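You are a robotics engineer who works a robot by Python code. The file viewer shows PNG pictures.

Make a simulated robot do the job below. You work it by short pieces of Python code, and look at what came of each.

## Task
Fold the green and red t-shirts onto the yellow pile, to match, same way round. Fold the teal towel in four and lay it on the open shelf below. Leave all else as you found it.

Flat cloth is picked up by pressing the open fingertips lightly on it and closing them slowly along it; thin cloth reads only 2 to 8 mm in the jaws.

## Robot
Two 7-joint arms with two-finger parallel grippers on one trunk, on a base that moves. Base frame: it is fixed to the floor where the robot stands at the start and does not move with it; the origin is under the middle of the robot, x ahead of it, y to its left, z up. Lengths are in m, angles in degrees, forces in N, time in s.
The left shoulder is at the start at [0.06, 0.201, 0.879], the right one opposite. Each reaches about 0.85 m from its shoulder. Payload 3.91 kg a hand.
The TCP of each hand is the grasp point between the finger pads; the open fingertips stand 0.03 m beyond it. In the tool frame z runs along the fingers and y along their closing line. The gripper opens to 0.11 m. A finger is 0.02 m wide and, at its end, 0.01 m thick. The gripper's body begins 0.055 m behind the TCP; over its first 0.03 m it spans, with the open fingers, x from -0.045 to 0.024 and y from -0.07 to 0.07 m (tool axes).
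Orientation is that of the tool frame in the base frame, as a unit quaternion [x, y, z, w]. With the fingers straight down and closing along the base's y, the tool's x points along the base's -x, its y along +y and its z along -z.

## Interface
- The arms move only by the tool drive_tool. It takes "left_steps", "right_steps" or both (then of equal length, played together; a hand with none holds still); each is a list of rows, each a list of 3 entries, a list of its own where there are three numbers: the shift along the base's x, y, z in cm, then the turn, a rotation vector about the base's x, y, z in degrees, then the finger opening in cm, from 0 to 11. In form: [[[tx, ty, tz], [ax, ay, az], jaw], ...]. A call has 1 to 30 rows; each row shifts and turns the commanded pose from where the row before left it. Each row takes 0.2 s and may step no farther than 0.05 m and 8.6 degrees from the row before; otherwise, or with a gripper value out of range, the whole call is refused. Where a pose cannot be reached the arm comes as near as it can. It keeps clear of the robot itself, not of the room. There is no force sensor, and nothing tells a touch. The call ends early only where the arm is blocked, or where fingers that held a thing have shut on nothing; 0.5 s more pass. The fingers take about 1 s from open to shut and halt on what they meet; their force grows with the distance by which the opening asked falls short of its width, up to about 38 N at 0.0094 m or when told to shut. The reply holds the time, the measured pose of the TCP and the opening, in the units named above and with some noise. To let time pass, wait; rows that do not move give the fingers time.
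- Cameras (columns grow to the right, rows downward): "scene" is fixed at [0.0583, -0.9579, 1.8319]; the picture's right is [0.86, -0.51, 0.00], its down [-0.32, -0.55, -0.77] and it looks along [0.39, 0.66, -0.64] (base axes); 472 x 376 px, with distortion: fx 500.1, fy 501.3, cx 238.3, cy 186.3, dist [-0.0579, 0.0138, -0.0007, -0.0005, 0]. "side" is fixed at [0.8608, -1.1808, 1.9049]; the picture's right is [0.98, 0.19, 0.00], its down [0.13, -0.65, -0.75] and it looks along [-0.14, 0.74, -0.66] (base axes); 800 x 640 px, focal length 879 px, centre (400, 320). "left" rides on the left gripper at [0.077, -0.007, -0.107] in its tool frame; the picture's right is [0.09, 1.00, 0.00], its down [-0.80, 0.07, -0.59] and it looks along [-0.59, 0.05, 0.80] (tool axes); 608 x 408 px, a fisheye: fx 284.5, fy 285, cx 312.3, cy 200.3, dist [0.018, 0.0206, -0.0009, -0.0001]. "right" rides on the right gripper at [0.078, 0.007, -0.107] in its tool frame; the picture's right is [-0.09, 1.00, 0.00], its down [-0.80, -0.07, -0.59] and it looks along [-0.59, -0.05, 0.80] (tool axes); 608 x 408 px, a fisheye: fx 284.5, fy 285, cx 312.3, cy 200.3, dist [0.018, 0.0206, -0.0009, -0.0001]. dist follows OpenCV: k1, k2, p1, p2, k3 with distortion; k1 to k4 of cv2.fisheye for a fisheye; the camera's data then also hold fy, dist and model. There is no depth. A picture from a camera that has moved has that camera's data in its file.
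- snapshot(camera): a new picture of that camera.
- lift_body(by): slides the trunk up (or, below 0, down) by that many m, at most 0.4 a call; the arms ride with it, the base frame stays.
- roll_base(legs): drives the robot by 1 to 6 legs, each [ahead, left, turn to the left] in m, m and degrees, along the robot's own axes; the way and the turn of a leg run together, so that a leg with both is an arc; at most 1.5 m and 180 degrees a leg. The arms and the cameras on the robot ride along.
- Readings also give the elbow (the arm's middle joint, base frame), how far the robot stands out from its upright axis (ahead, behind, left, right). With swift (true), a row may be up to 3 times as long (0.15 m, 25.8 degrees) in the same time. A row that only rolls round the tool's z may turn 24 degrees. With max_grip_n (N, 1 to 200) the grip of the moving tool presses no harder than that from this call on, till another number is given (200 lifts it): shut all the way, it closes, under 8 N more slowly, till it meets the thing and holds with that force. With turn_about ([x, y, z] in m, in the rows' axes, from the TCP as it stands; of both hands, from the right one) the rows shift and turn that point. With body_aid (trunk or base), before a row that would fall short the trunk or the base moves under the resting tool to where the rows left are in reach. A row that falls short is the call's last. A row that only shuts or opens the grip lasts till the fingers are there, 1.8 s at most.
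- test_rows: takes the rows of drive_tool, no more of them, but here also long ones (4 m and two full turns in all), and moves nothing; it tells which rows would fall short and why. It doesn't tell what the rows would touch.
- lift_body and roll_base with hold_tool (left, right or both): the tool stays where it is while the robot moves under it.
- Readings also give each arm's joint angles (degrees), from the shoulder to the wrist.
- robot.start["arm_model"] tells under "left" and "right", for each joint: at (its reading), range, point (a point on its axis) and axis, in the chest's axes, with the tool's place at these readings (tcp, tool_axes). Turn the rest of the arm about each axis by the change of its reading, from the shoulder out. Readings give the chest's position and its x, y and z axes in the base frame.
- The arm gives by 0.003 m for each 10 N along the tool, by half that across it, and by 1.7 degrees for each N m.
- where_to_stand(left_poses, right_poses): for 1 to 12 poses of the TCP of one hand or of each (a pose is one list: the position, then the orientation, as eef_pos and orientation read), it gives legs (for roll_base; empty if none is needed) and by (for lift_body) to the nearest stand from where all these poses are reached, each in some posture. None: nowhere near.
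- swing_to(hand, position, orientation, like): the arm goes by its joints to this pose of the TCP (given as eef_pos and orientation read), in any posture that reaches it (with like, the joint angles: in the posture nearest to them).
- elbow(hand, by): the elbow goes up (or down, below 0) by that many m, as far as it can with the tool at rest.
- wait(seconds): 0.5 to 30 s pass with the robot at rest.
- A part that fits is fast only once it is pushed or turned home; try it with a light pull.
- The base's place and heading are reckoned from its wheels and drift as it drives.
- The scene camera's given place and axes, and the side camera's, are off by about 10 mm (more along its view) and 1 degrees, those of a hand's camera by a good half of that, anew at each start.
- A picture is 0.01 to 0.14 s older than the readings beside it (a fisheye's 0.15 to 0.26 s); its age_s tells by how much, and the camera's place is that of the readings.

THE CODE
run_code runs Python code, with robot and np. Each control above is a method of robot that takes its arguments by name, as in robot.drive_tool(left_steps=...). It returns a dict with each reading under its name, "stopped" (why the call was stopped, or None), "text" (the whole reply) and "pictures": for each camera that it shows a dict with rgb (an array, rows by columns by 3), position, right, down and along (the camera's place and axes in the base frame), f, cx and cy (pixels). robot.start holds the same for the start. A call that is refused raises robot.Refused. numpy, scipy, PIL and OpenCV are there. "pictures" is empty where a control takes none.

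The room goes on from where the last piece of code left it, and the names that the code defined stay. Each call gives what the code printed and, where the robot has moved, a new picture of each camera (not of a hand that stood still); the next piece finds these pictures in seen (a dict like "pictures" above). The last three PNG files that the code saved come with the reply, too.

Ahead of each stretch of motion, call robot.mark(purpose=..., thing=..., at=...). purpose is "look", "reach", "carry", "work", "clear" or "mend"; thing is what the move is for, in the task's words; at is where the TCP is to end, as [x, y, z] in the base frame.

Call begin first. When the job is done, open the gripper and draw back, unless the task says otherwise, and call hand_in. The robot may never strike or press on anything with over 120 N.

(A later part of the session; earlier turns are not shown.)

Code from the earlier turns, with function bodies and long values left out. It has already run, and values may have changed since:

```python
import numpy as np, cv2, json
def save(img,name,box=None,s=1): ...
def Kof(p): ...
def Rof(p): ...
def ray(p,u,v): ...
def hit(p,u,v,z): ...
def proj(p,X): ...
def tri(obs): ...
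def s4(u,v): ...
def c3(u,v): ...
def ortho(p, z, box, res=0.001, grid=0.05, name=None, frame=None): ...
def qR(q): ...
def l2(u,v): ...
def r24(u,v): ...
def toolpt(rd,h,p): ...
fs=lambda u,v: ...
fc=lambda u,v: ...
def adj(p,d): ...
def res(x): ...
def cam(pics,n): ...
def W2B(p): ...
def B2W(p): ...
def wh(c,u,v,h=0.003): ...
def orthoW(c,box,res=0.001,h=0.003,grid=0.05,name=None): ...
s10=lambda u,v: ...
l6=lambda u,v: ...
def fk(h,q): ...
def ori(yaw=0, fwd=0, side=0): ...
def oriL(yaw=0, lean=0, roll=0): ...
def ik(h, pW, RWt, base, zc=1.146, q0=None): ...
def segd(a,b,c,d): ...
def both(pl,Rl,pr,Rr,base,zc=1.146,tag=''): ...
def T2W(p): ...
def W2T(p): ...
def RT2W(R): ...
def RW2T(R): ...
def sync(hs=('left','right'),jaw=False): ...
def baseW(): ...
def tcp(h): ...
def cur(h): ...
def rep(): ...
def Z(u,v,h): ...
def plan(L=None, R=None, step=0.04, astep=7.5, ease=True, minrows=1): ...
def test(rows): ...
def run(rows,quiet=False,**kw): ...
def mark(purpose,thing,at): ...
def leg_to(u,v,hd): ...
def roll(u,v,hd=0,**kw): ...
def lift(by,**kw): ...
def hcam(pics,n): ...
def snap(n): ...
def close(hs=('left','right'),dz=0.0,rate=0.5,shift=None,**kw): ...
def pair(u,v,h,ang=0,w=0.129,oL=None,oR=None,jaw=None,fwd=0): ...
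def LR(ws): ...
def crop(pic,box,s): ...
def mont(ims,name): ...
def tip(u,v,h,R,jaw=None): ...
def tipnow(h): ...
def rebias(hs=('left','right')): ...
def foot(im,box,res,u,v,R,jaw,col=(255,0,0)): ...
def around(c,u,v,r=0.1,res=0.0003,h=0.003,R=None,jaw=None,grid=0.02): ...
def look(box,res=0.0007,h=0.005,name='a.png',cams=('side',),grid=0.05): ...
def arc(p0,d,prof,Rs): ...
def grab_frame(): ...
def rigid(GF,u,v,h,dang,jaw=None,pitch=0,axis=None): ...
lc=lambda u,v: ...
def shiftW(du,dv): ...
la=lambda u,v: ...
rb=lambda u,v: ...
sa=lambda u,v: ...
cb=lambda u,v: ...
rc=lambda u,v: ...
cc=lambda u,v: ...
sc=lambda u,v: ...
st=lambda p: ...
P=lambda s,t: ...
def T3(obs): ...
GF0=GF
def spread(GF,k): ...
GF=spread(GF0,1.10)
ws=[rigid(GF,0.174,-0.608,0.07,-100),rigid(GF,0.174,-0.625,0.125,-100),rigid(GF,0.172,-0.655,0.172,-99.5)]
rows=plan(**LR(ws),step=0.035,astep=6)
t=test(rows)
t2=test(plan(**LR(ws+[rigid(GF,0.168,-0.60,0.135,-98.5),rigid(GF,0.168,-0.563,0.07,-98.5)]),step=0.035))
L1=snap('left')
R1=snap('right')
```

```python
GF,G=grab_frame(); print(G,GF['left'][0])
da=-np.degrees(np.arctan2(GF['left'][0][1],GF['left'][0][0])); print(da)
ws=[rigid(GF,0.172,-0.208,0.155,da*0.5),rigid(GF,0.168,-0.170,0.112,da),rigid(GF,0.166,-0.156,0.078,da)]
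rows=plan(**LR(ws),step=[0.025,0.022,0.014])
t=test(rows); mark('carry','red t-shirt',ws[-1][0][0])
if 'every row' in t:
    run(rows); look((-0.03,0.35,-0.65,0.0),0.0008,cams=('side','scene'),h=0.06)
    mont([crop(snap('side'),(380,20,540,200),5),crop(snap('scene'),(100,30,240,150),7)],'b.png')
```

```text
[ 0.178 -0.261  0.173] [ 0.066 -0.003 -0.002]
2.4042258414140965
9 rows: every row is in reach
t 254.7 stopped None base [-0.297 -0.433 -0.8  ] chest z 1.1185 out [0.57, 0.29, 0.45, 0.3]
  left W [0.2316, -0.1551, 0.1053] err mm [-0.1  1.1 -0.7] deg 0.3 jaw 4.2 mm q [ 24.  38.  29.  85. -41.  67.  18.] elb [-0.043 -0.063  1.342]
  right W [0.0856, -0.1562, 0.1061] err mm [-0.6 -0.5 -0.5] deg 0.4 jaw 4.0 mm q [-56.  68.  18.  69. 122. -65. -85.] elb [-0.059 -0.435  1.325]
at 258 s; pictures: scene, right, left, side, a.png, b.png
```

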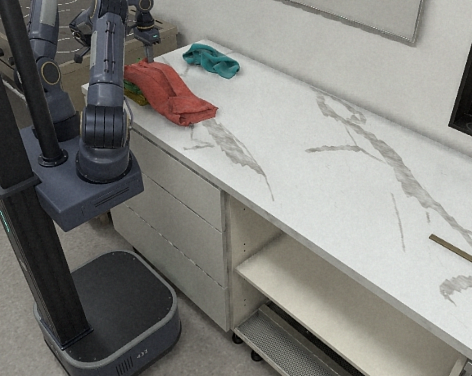

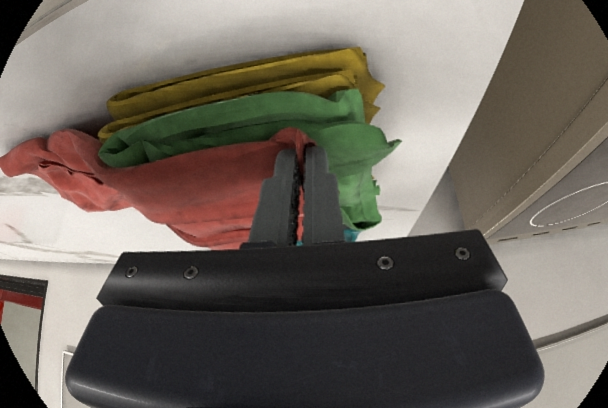

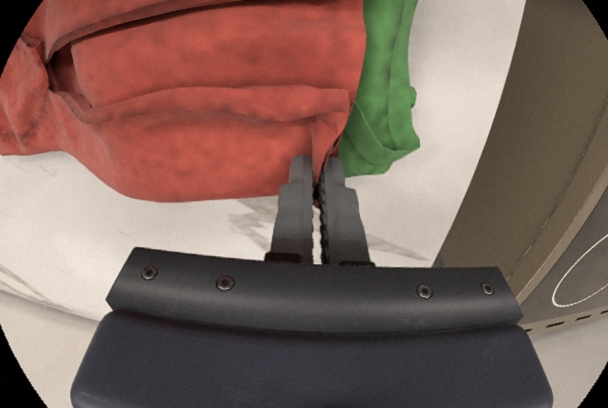

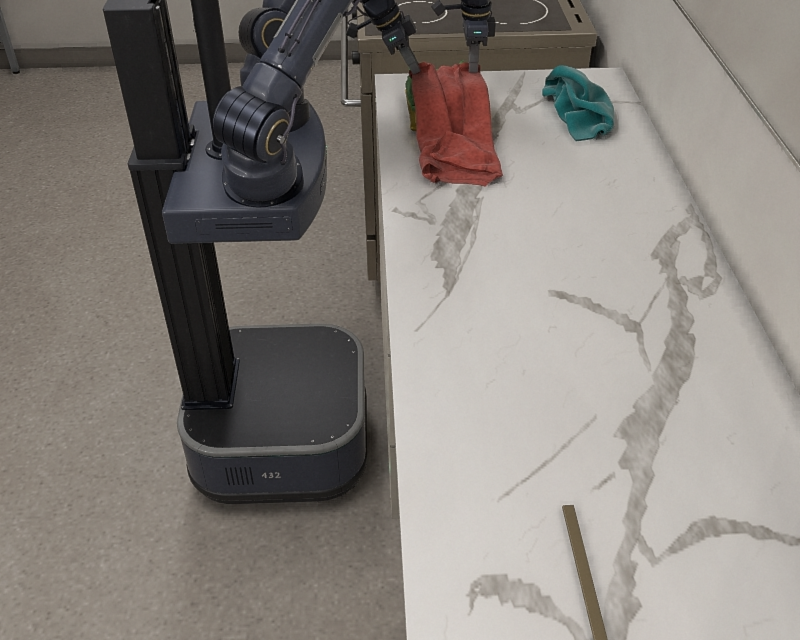

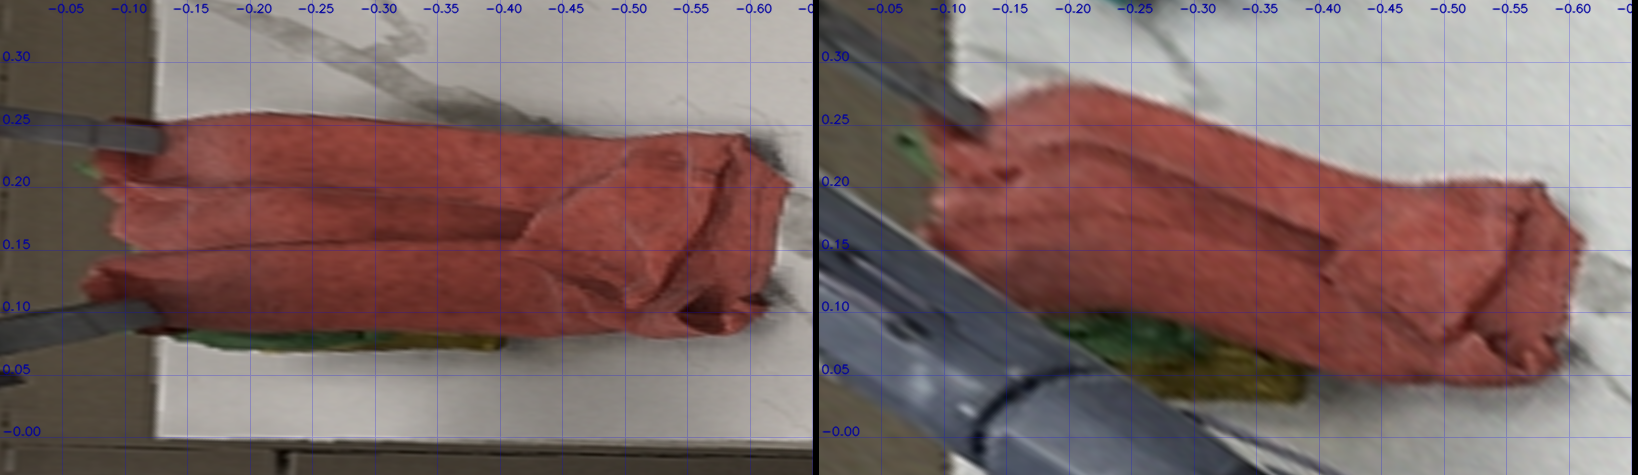

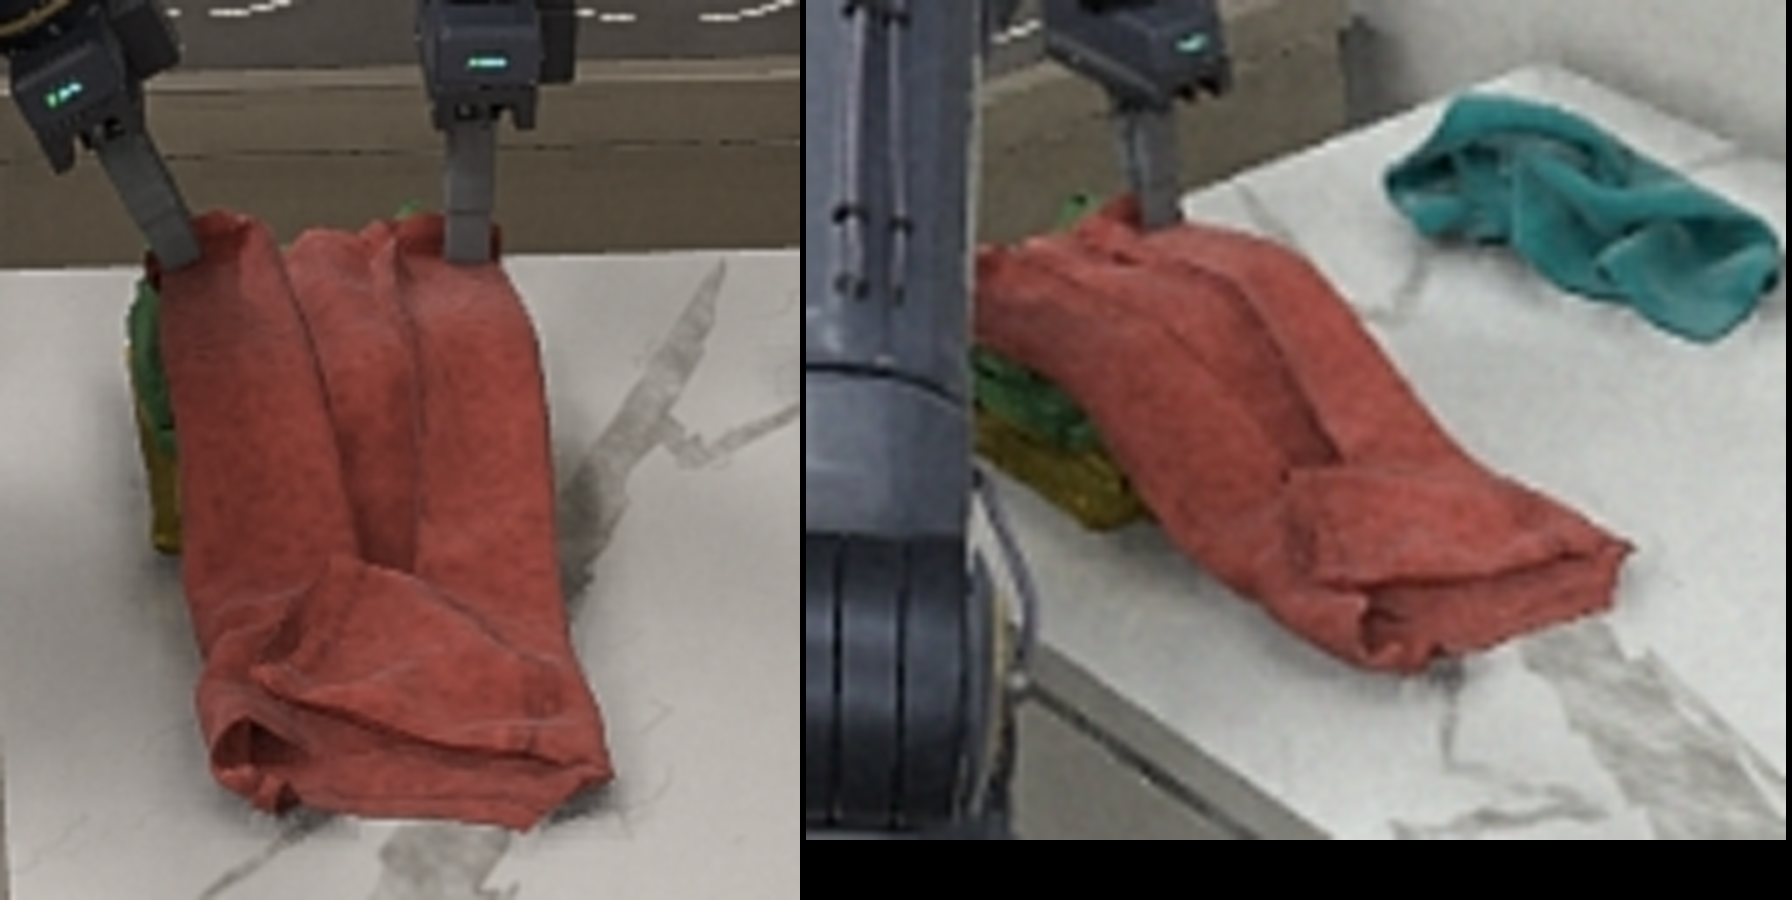

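```python
GF,G=grab_frame()
ws=[rigid(GF,0.166,-0.150,0.071,0,0),rigid(GF,0.166,-0.144,0.0705,0,1.6),rigid(GF,0.166,-0.136,0.073,0,3.4),rigid(GF,0.166,-0.135,0.105,0,3.8),rigid(GF,0.168,-0.22,0.135,0,3.8),rigid(GF,0.170,-0.40,0.105,0,3.8),rigid(GF,0.172,-0.505,0.062,0,3.8)]
rows=plan(**LR(ws),step=[0.009,0.005,0.006,0.025,0.045,0.045,0.035],ease=False)
t=test(rows); mark('reach','red t-shirt',ws[-1][0][0])
if 'every row' in t:
    run(rows); look((0.02,0.32,-0.62,-0.05),0.0008,cams=('side','scene'),h=0.06)
    L1=snap('left');R1=snap('right')
    mont([orthoW(L1,(0.06,0.28,-0.6,-0.38),0.0003,0.012,0.02),orthoW(R1,(0.06,0.28,-0.6,-0.38),0.0003,0.012,0.02)],'b.png')
```

```text
16 rows: every row is in reach
t 265.6 stopped None base [-0.297 -0.433 -0.8  ] chest z 1.1175 out [0.59, 0.29, 0.29, 0.32]
  left W [0.2384, -0.504, 0.0903] err mm [0.7 1.2 0.3] deg 0.3 jaw 37.0 mm q [-17.  63.  28.  65. -44.  74.  52.] elb [ 0.056 -0.265  1.291]
  right W [0.0919, -0.5053, 0.0909] err mm [-0.3 -0.6  0.3] deg 0.2 jaw 37.0 mm q [-26.  27.   8. 130. 100. -35. -79.] elb [-0.1   -0.676  1.423]
at 266 s; pictures: scene, right, left, side, a.png, b.png
```

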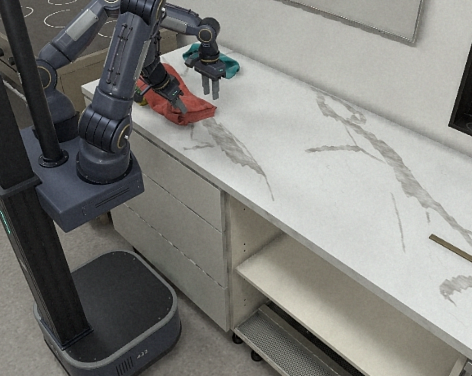

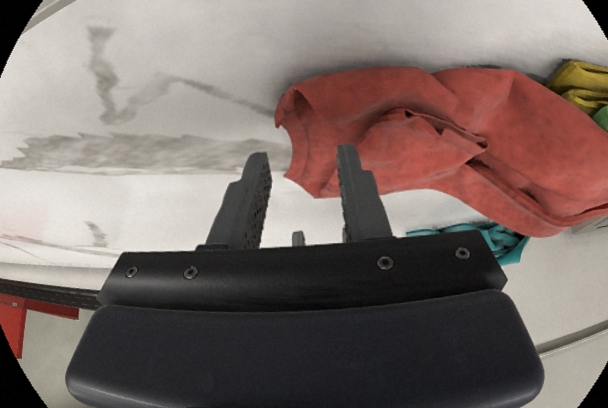

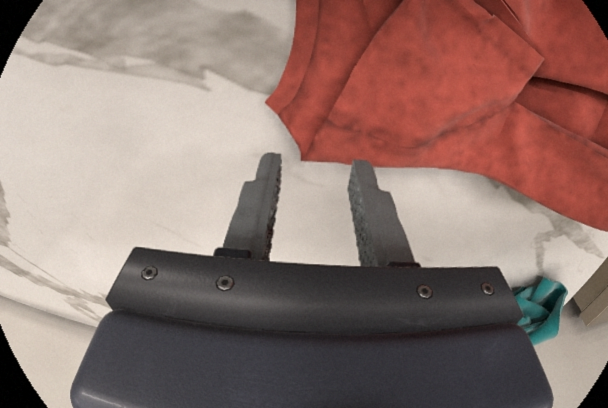

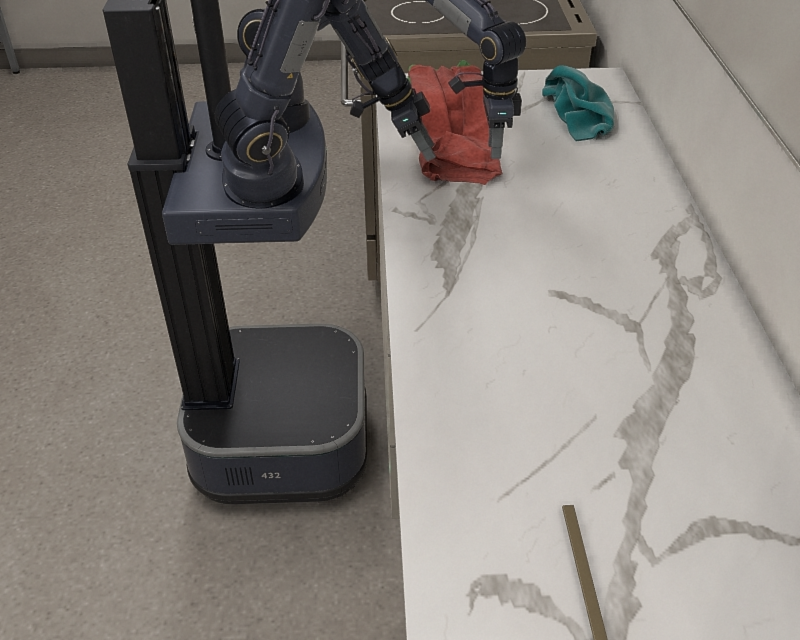

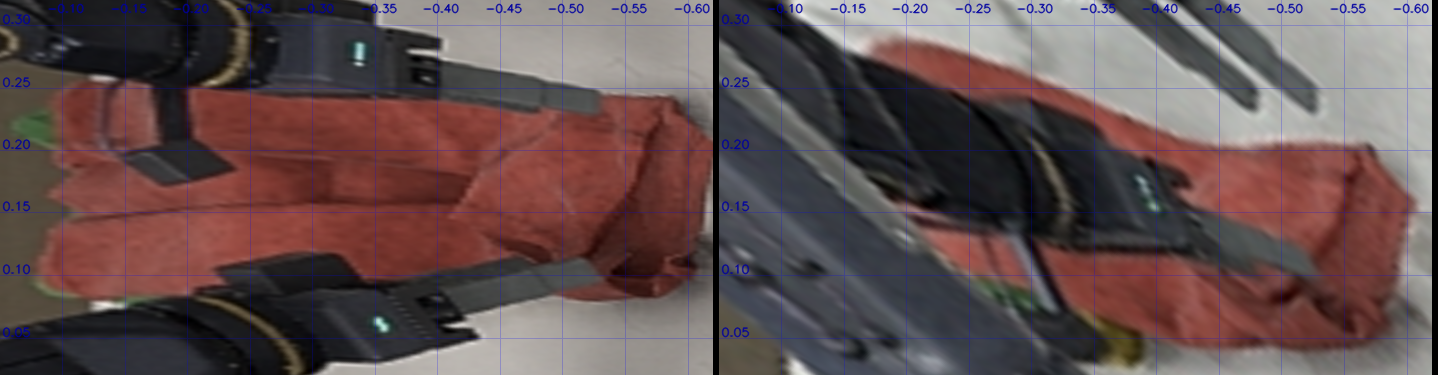

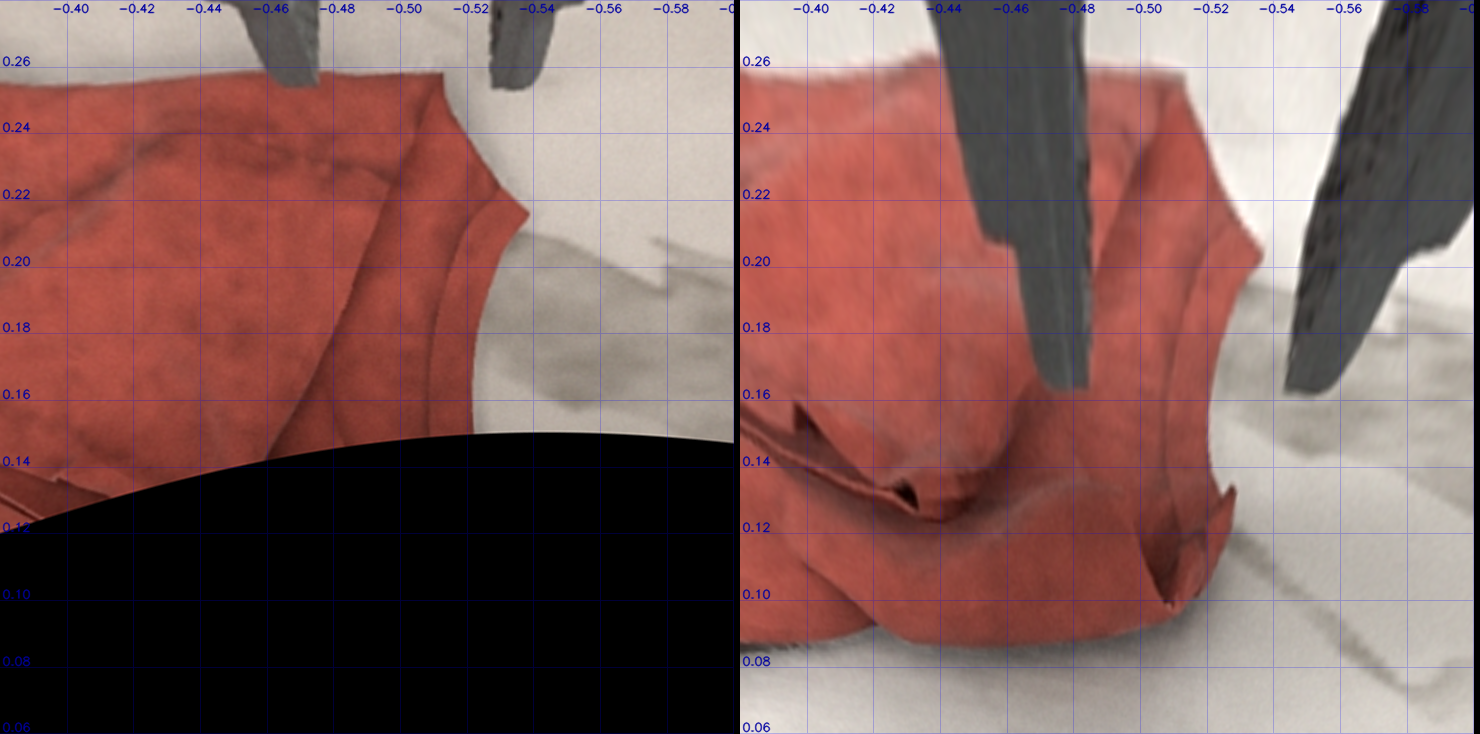

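```python
oLs=oriL(0,0); oRs=oriL(0,28)
pLs=np.array([0.236,-0.505]); pRs=np.array([0.114,-0.506])
rows=plan(L=[tip(*pLs,0.028,oLs,3.5),tip(*pLs,0.010,oLs),tip(*pLs,0.0028,oLs)],R=[tip(*pRs,0.032,oRs,3.5),tip(*pRs,0.015,oRs),tip(*pRs,0.007,oRs)],step=[0.025,0.013,0.005])
t=test(rows); mark('reach','red t-shirt',Z(*pLs,0.035))
if 'every row' in t:
    run(rows,quiet=True)
    close(shift={'left':[0,0.012,0],'right':[0,0.012,0]},rate=0.5)
    print(tipnow('left'),tipnow('right'))
    mont([crop(snap('left'),(130,0,480,260),2.5),crop(snap('right'),(130,0,480,260),2.5)],'a.png')
```

```text
6 rows: every row is in reach
t 269.2 stopped None base [-0.297 -0.434 -0.8  ] chest z 1.1174 out [0.58, 0.29, 0.29, 0.3]
  left W [0.2364, -0.4929, 0.0359] err mm [0.4 0.1 3.1] deg 0.2 jaw 6.7 mm q [-14.  66.  27.  69. -47.  67.  55.] elb [ 0.068 -0.258  1.271]
  right W [0.1002, -0.4948, 0.0357] err mm [ 0.3 -0.8  2.2] deg 0.3 jaw 2.2 mm q [-27.  39.   4. 129.  80. -32. -60.] elb [-0.05  -0.636  1.398]
[ 0.237 -0.493  0.006] [ 0.114 -0.495  0.009]
at 269 s; pictures: scene, right, left, side, a.png
```

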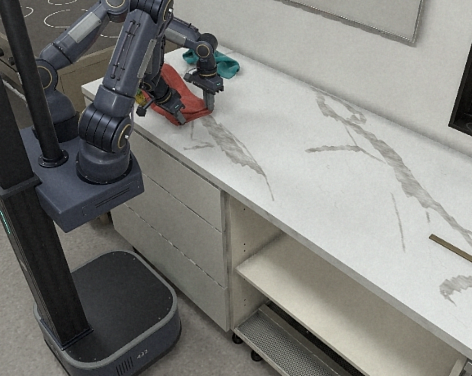

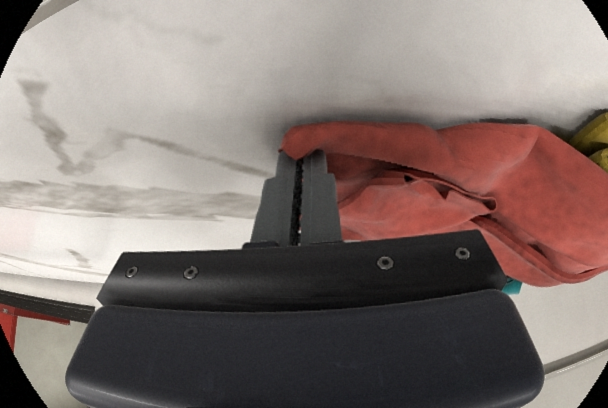

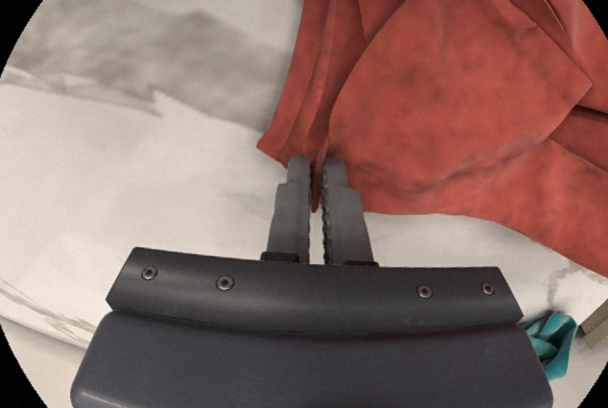

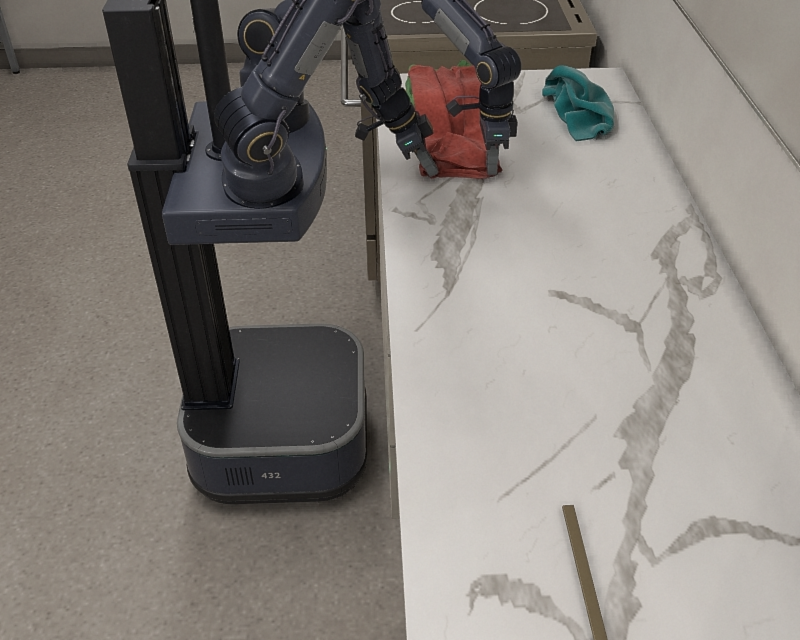

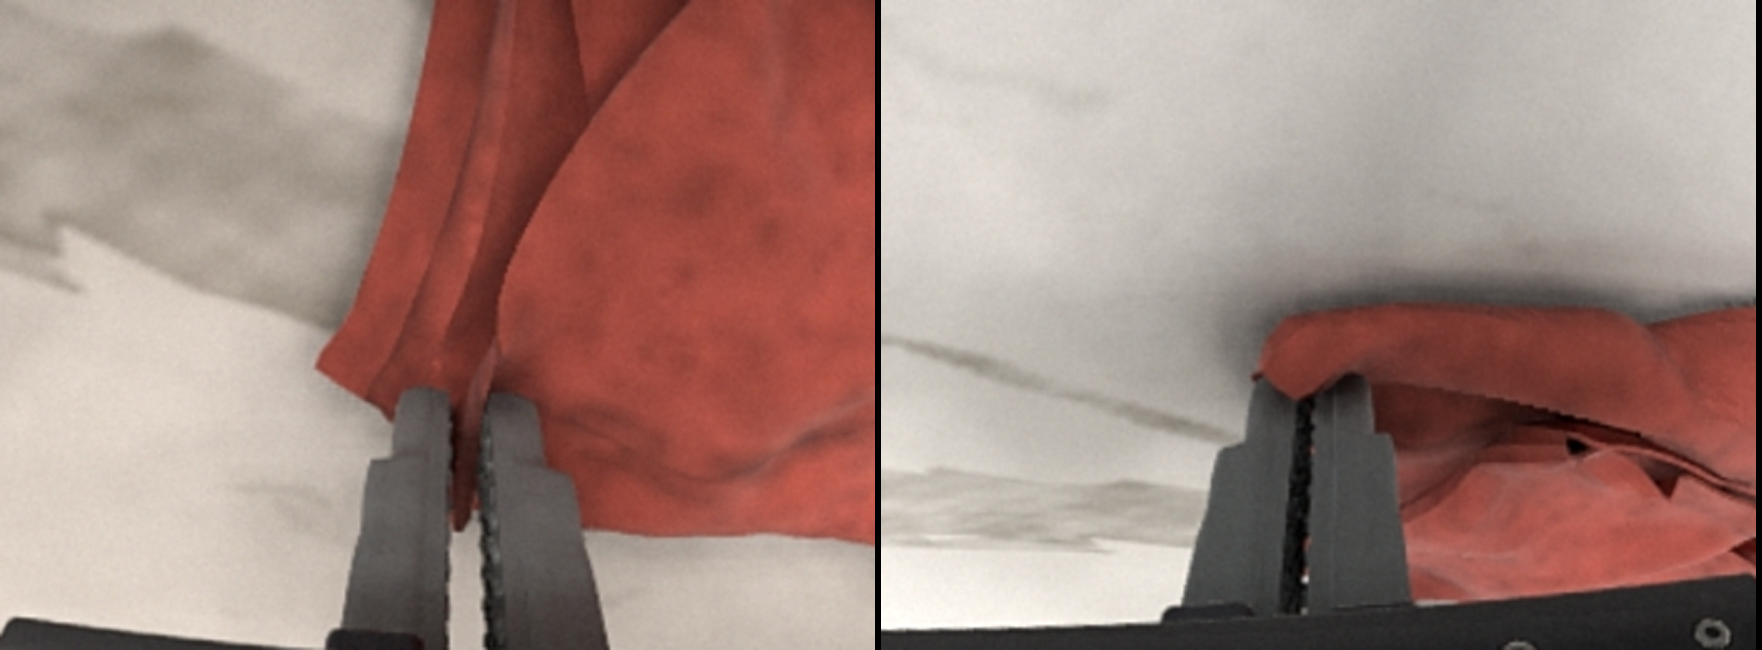

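```python
mont([crop(snap('side'),(405,130,515,195),9),crop(snap('scene'),(150,85,225,130),11)],'a.png')
mont([crop(snap('right'),(250,100,520,260),5)],'b.png')
```

```text
at 269 s; pictures: a.png, b.png
```

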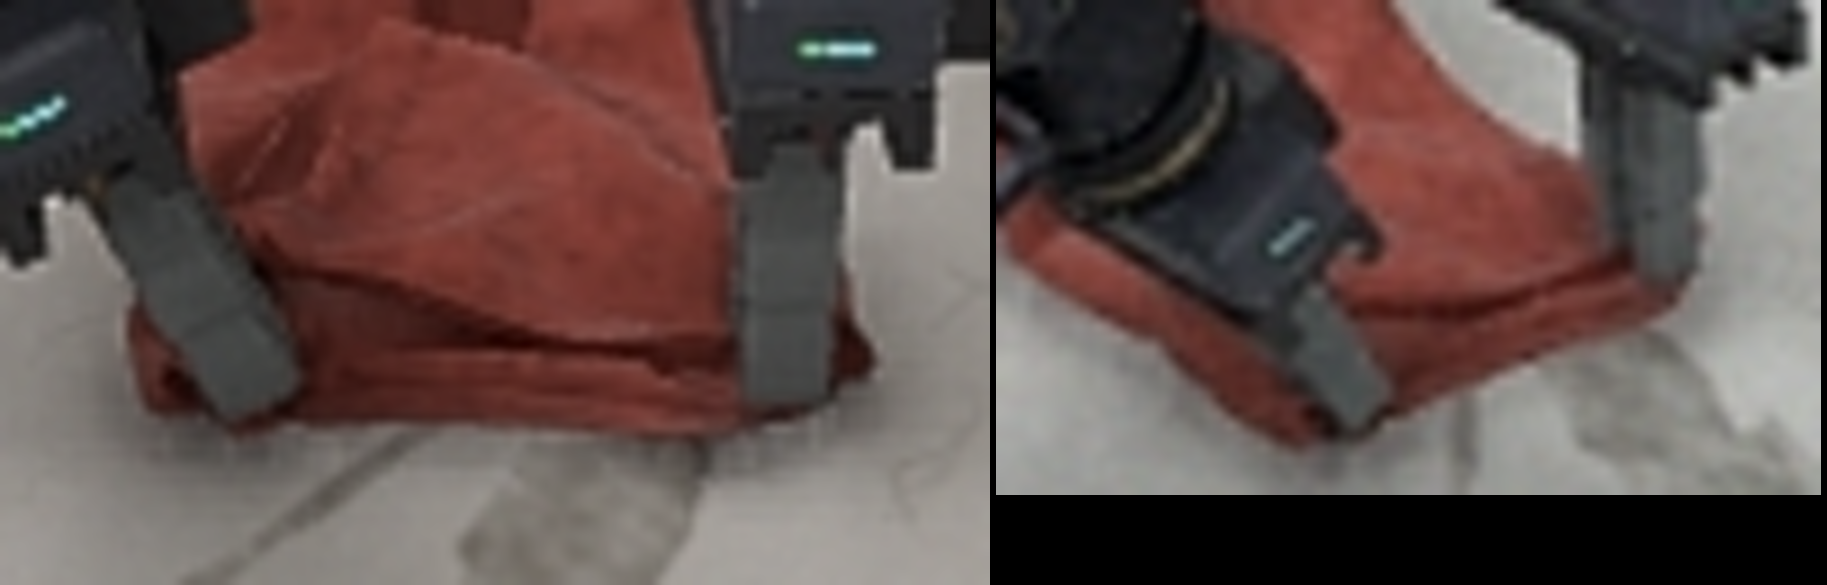

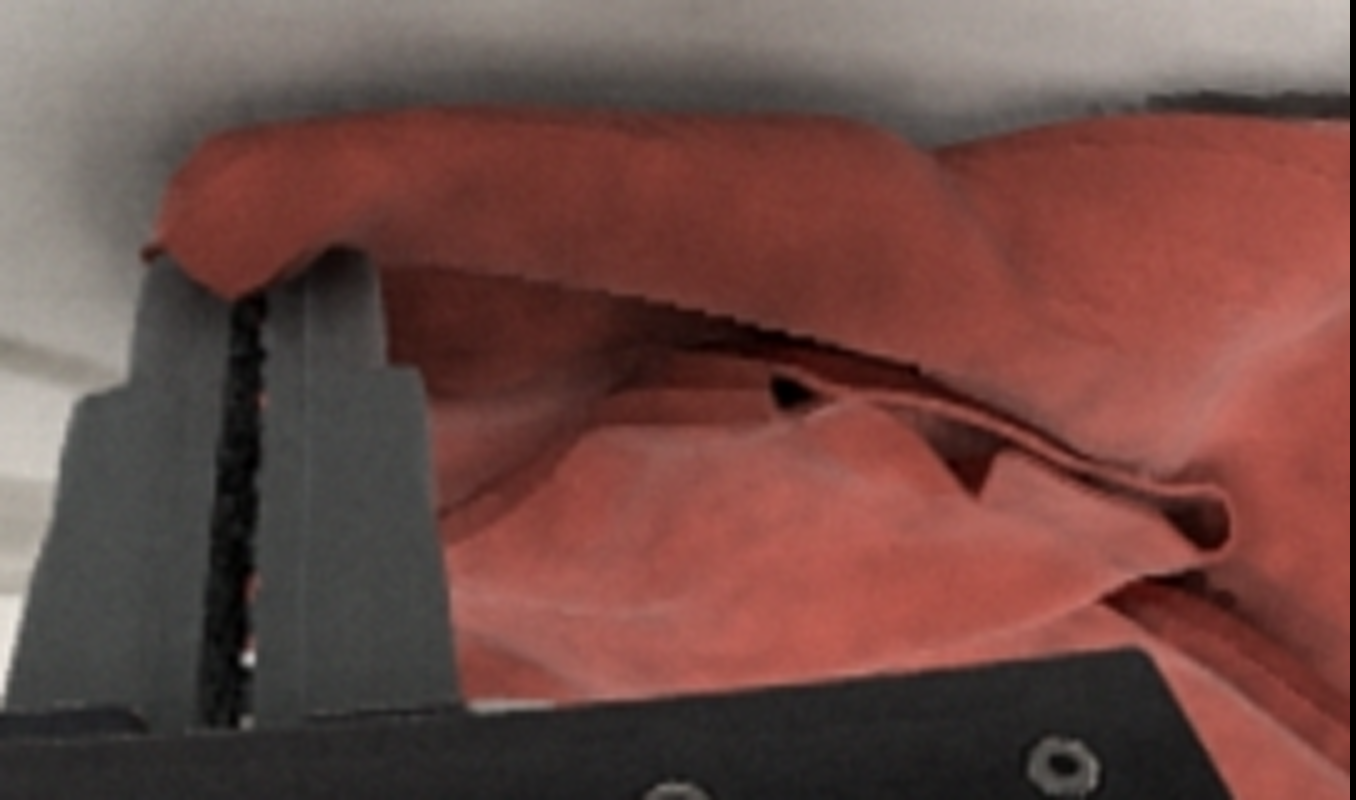

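```python
GF,G=grab_frame(); print(G,GF['left'][0])
ax=(-1,0,0)
ws=[rigid(GF,0.175,-0.482,0.04,0),rigid(GF,0.174,-0.468,0.085,0,pitch=1,axis=ax)]
ws2=[rigid(GF,0.174,-0.44,0.15,0,pitch=3,axis=ax),rigid(GF,0.173,-0.38,0.208,0,pitch=7,axis=ax),rigid(GF,0.172,-0.31,0.226,0,pitch=11,axis=ax),rigid(GF,0.172,-0.235,0.203,0,pitch=19,axis=ax),rigid(GF,0.170,-0.178,0.152,0,pitch=28,axis=ax),rigid(GF,0.166,-0.155,0.110,0,pitch=31,axis=ax)]
t=test(plan(**LR(ws+ws2),step=0.03))
rows=plan(**LR(ws),step=0.028)
if 'every row' in t:
    mark('work','red t-shirt',ws2[-1][0][0])
    run(rows)
    mont([crop(snap('side'),(380,40,540,190),5),crop(snap('scene'),(110,40,230,135),8)],'a.png')
    mont([crop(snap('left'),(200,0,550,280),2.5),crop(snap('right'),(200,0,550,280),2.5)],'b.png')
```

```text
[ 0.175 -0.494  0.005] [ 0.061  0.    -0.002]
19 rows: every row is in reach
t 271.2 stopped None base [-0.297 -0.433 -0.8  ] chest z 1.1174 out [0.58, 0.29, 0.29, 0.31]
  left W [0.2355, -0.4651, 0.1126] err mm [ 0.5  1.9 -0.3] deg 0.4 jaw 3.2 mm q [-12.  57.  29.  70. -42.  74.  50.] elb [ 0.044 -0.228  1.311]
  right W [0.0988, -0.468, 0.1136] err mm [-0.1  0.  -0. ] deg 0.2 jaw 2.2 mm q [-30.  28.  11. 124. 109. -40. -86.] elb [-0.098 -0.663  1.424]
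at 271 s; pictures: scene, right, left, side, a.png, b.png
```

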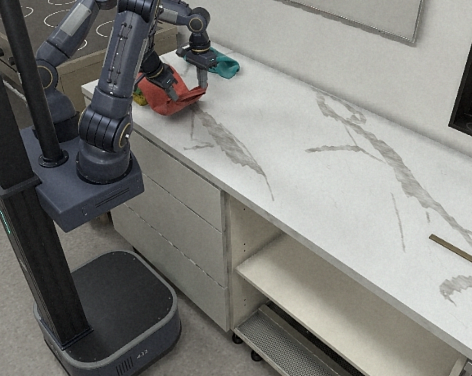

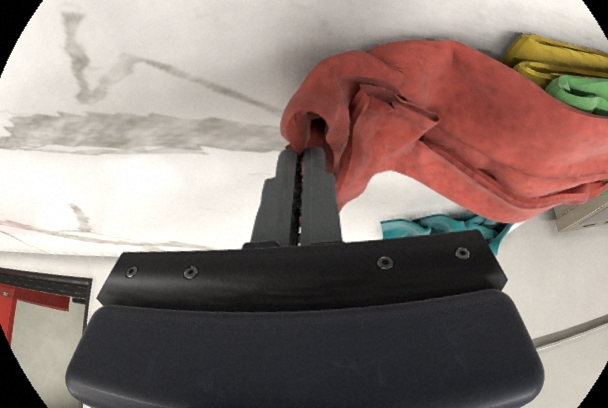

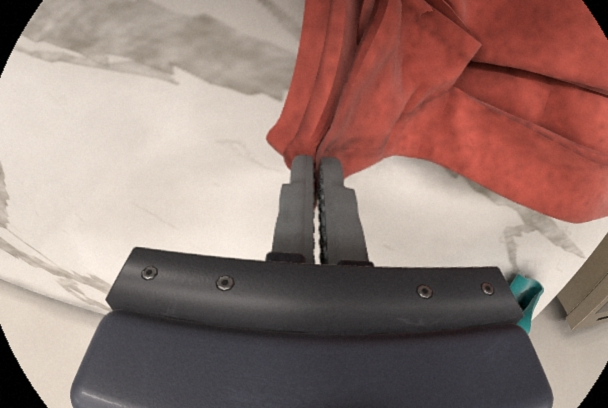

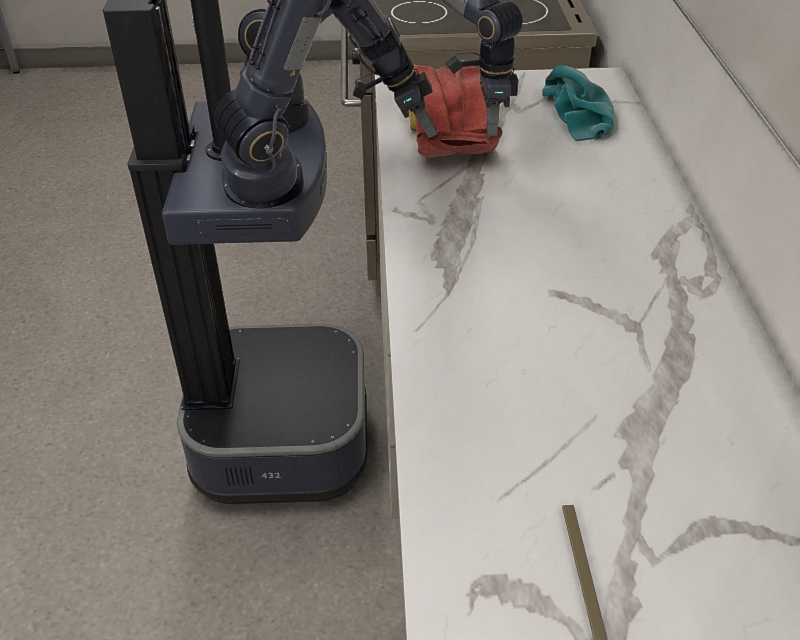

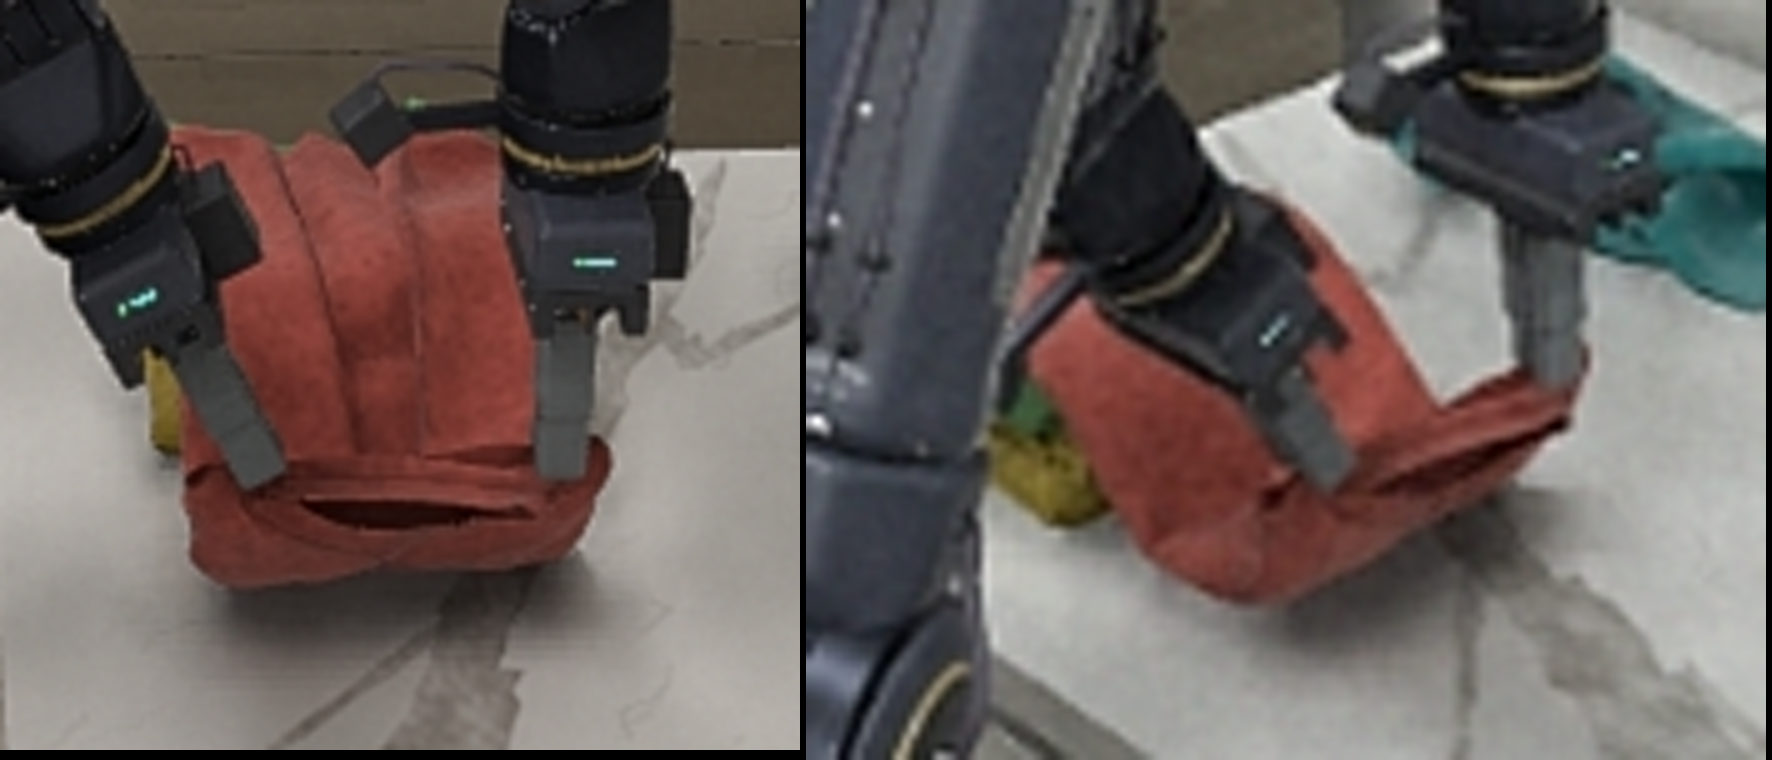

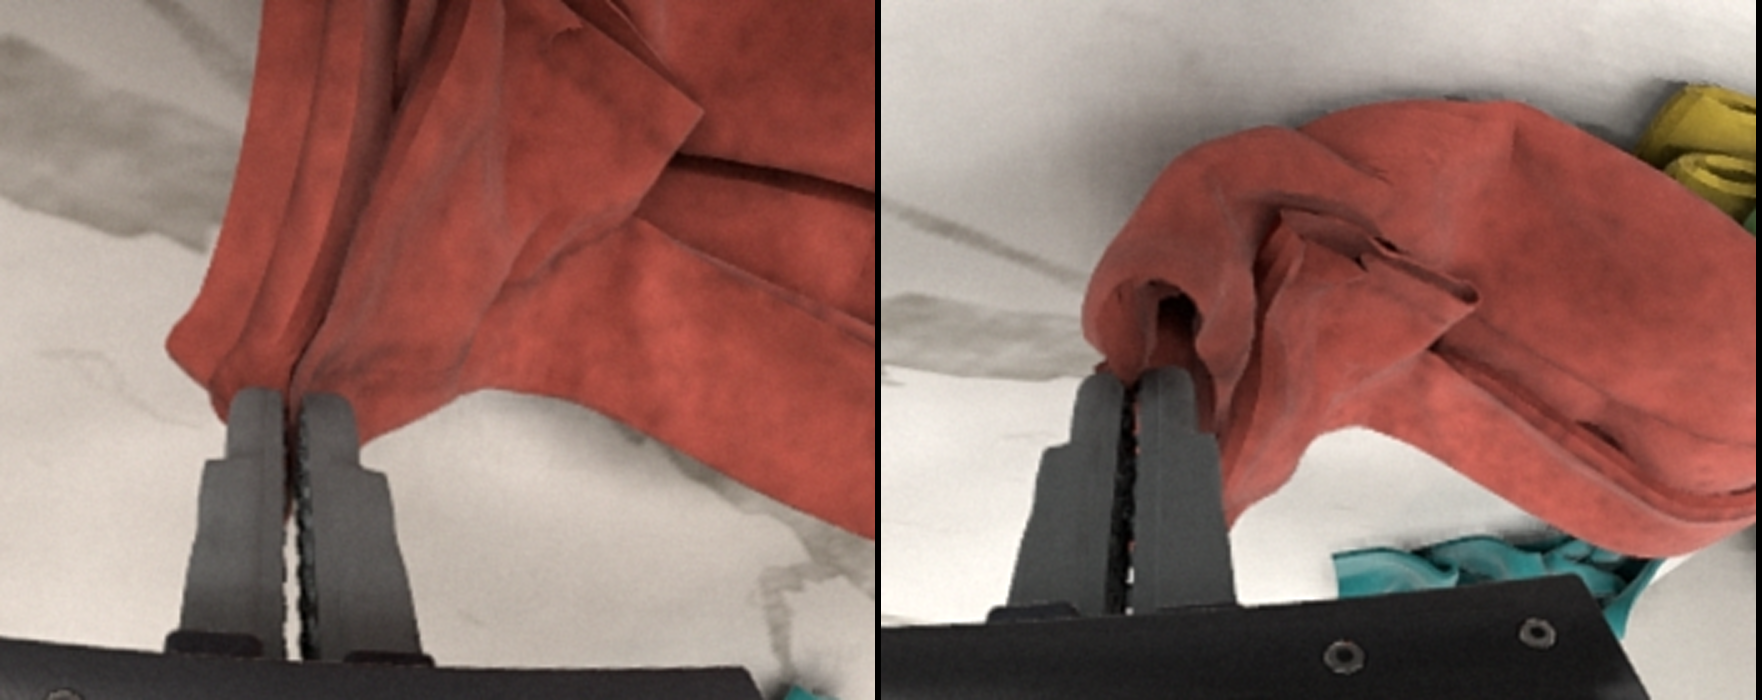

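```python
rows=plan(**LR(ws2),step=0.036)
t=test(rows)
if 'every row' in t:
    run(rows)
    mont([crop(snap('side'),(380,20,540,150),5),crop(snap('scene'),(100,40,210,125),7)],'a.png')
    mont([crop(snap('right'),(60,0,460,260),2.2),crop(snap('left'),(80,0,480,260),2.2)],'b.png')
```

```text
14 rows: every row is in reach
t 275.0 stopped None base [-0.297 -0.433 -0.8  ] chest z 1.1186 out [0.56, 0.29, 0.51, 0.29]
  left W [0.2273, -0.1377, 0.1332] err mm [ 0.3  1.4 -0.5] deg 0.1 jaw 3.2 mm q [ 44.  40.  41.  77. -15.  72.  -4.] elb [-0.072 -0.005  1.31 ]
  right W [0.091, -0.1426, 0.1356] err mm [ 0.  -0.7  0.8] deg 0.2 jaw 2.2 mm q [ -66.   89.   15.   27.  121. -103. -117.] elb [-0.095 -0.35   1.23 ]
at 278 s; pictures: scene, right, left, side, a.png, b.png
```

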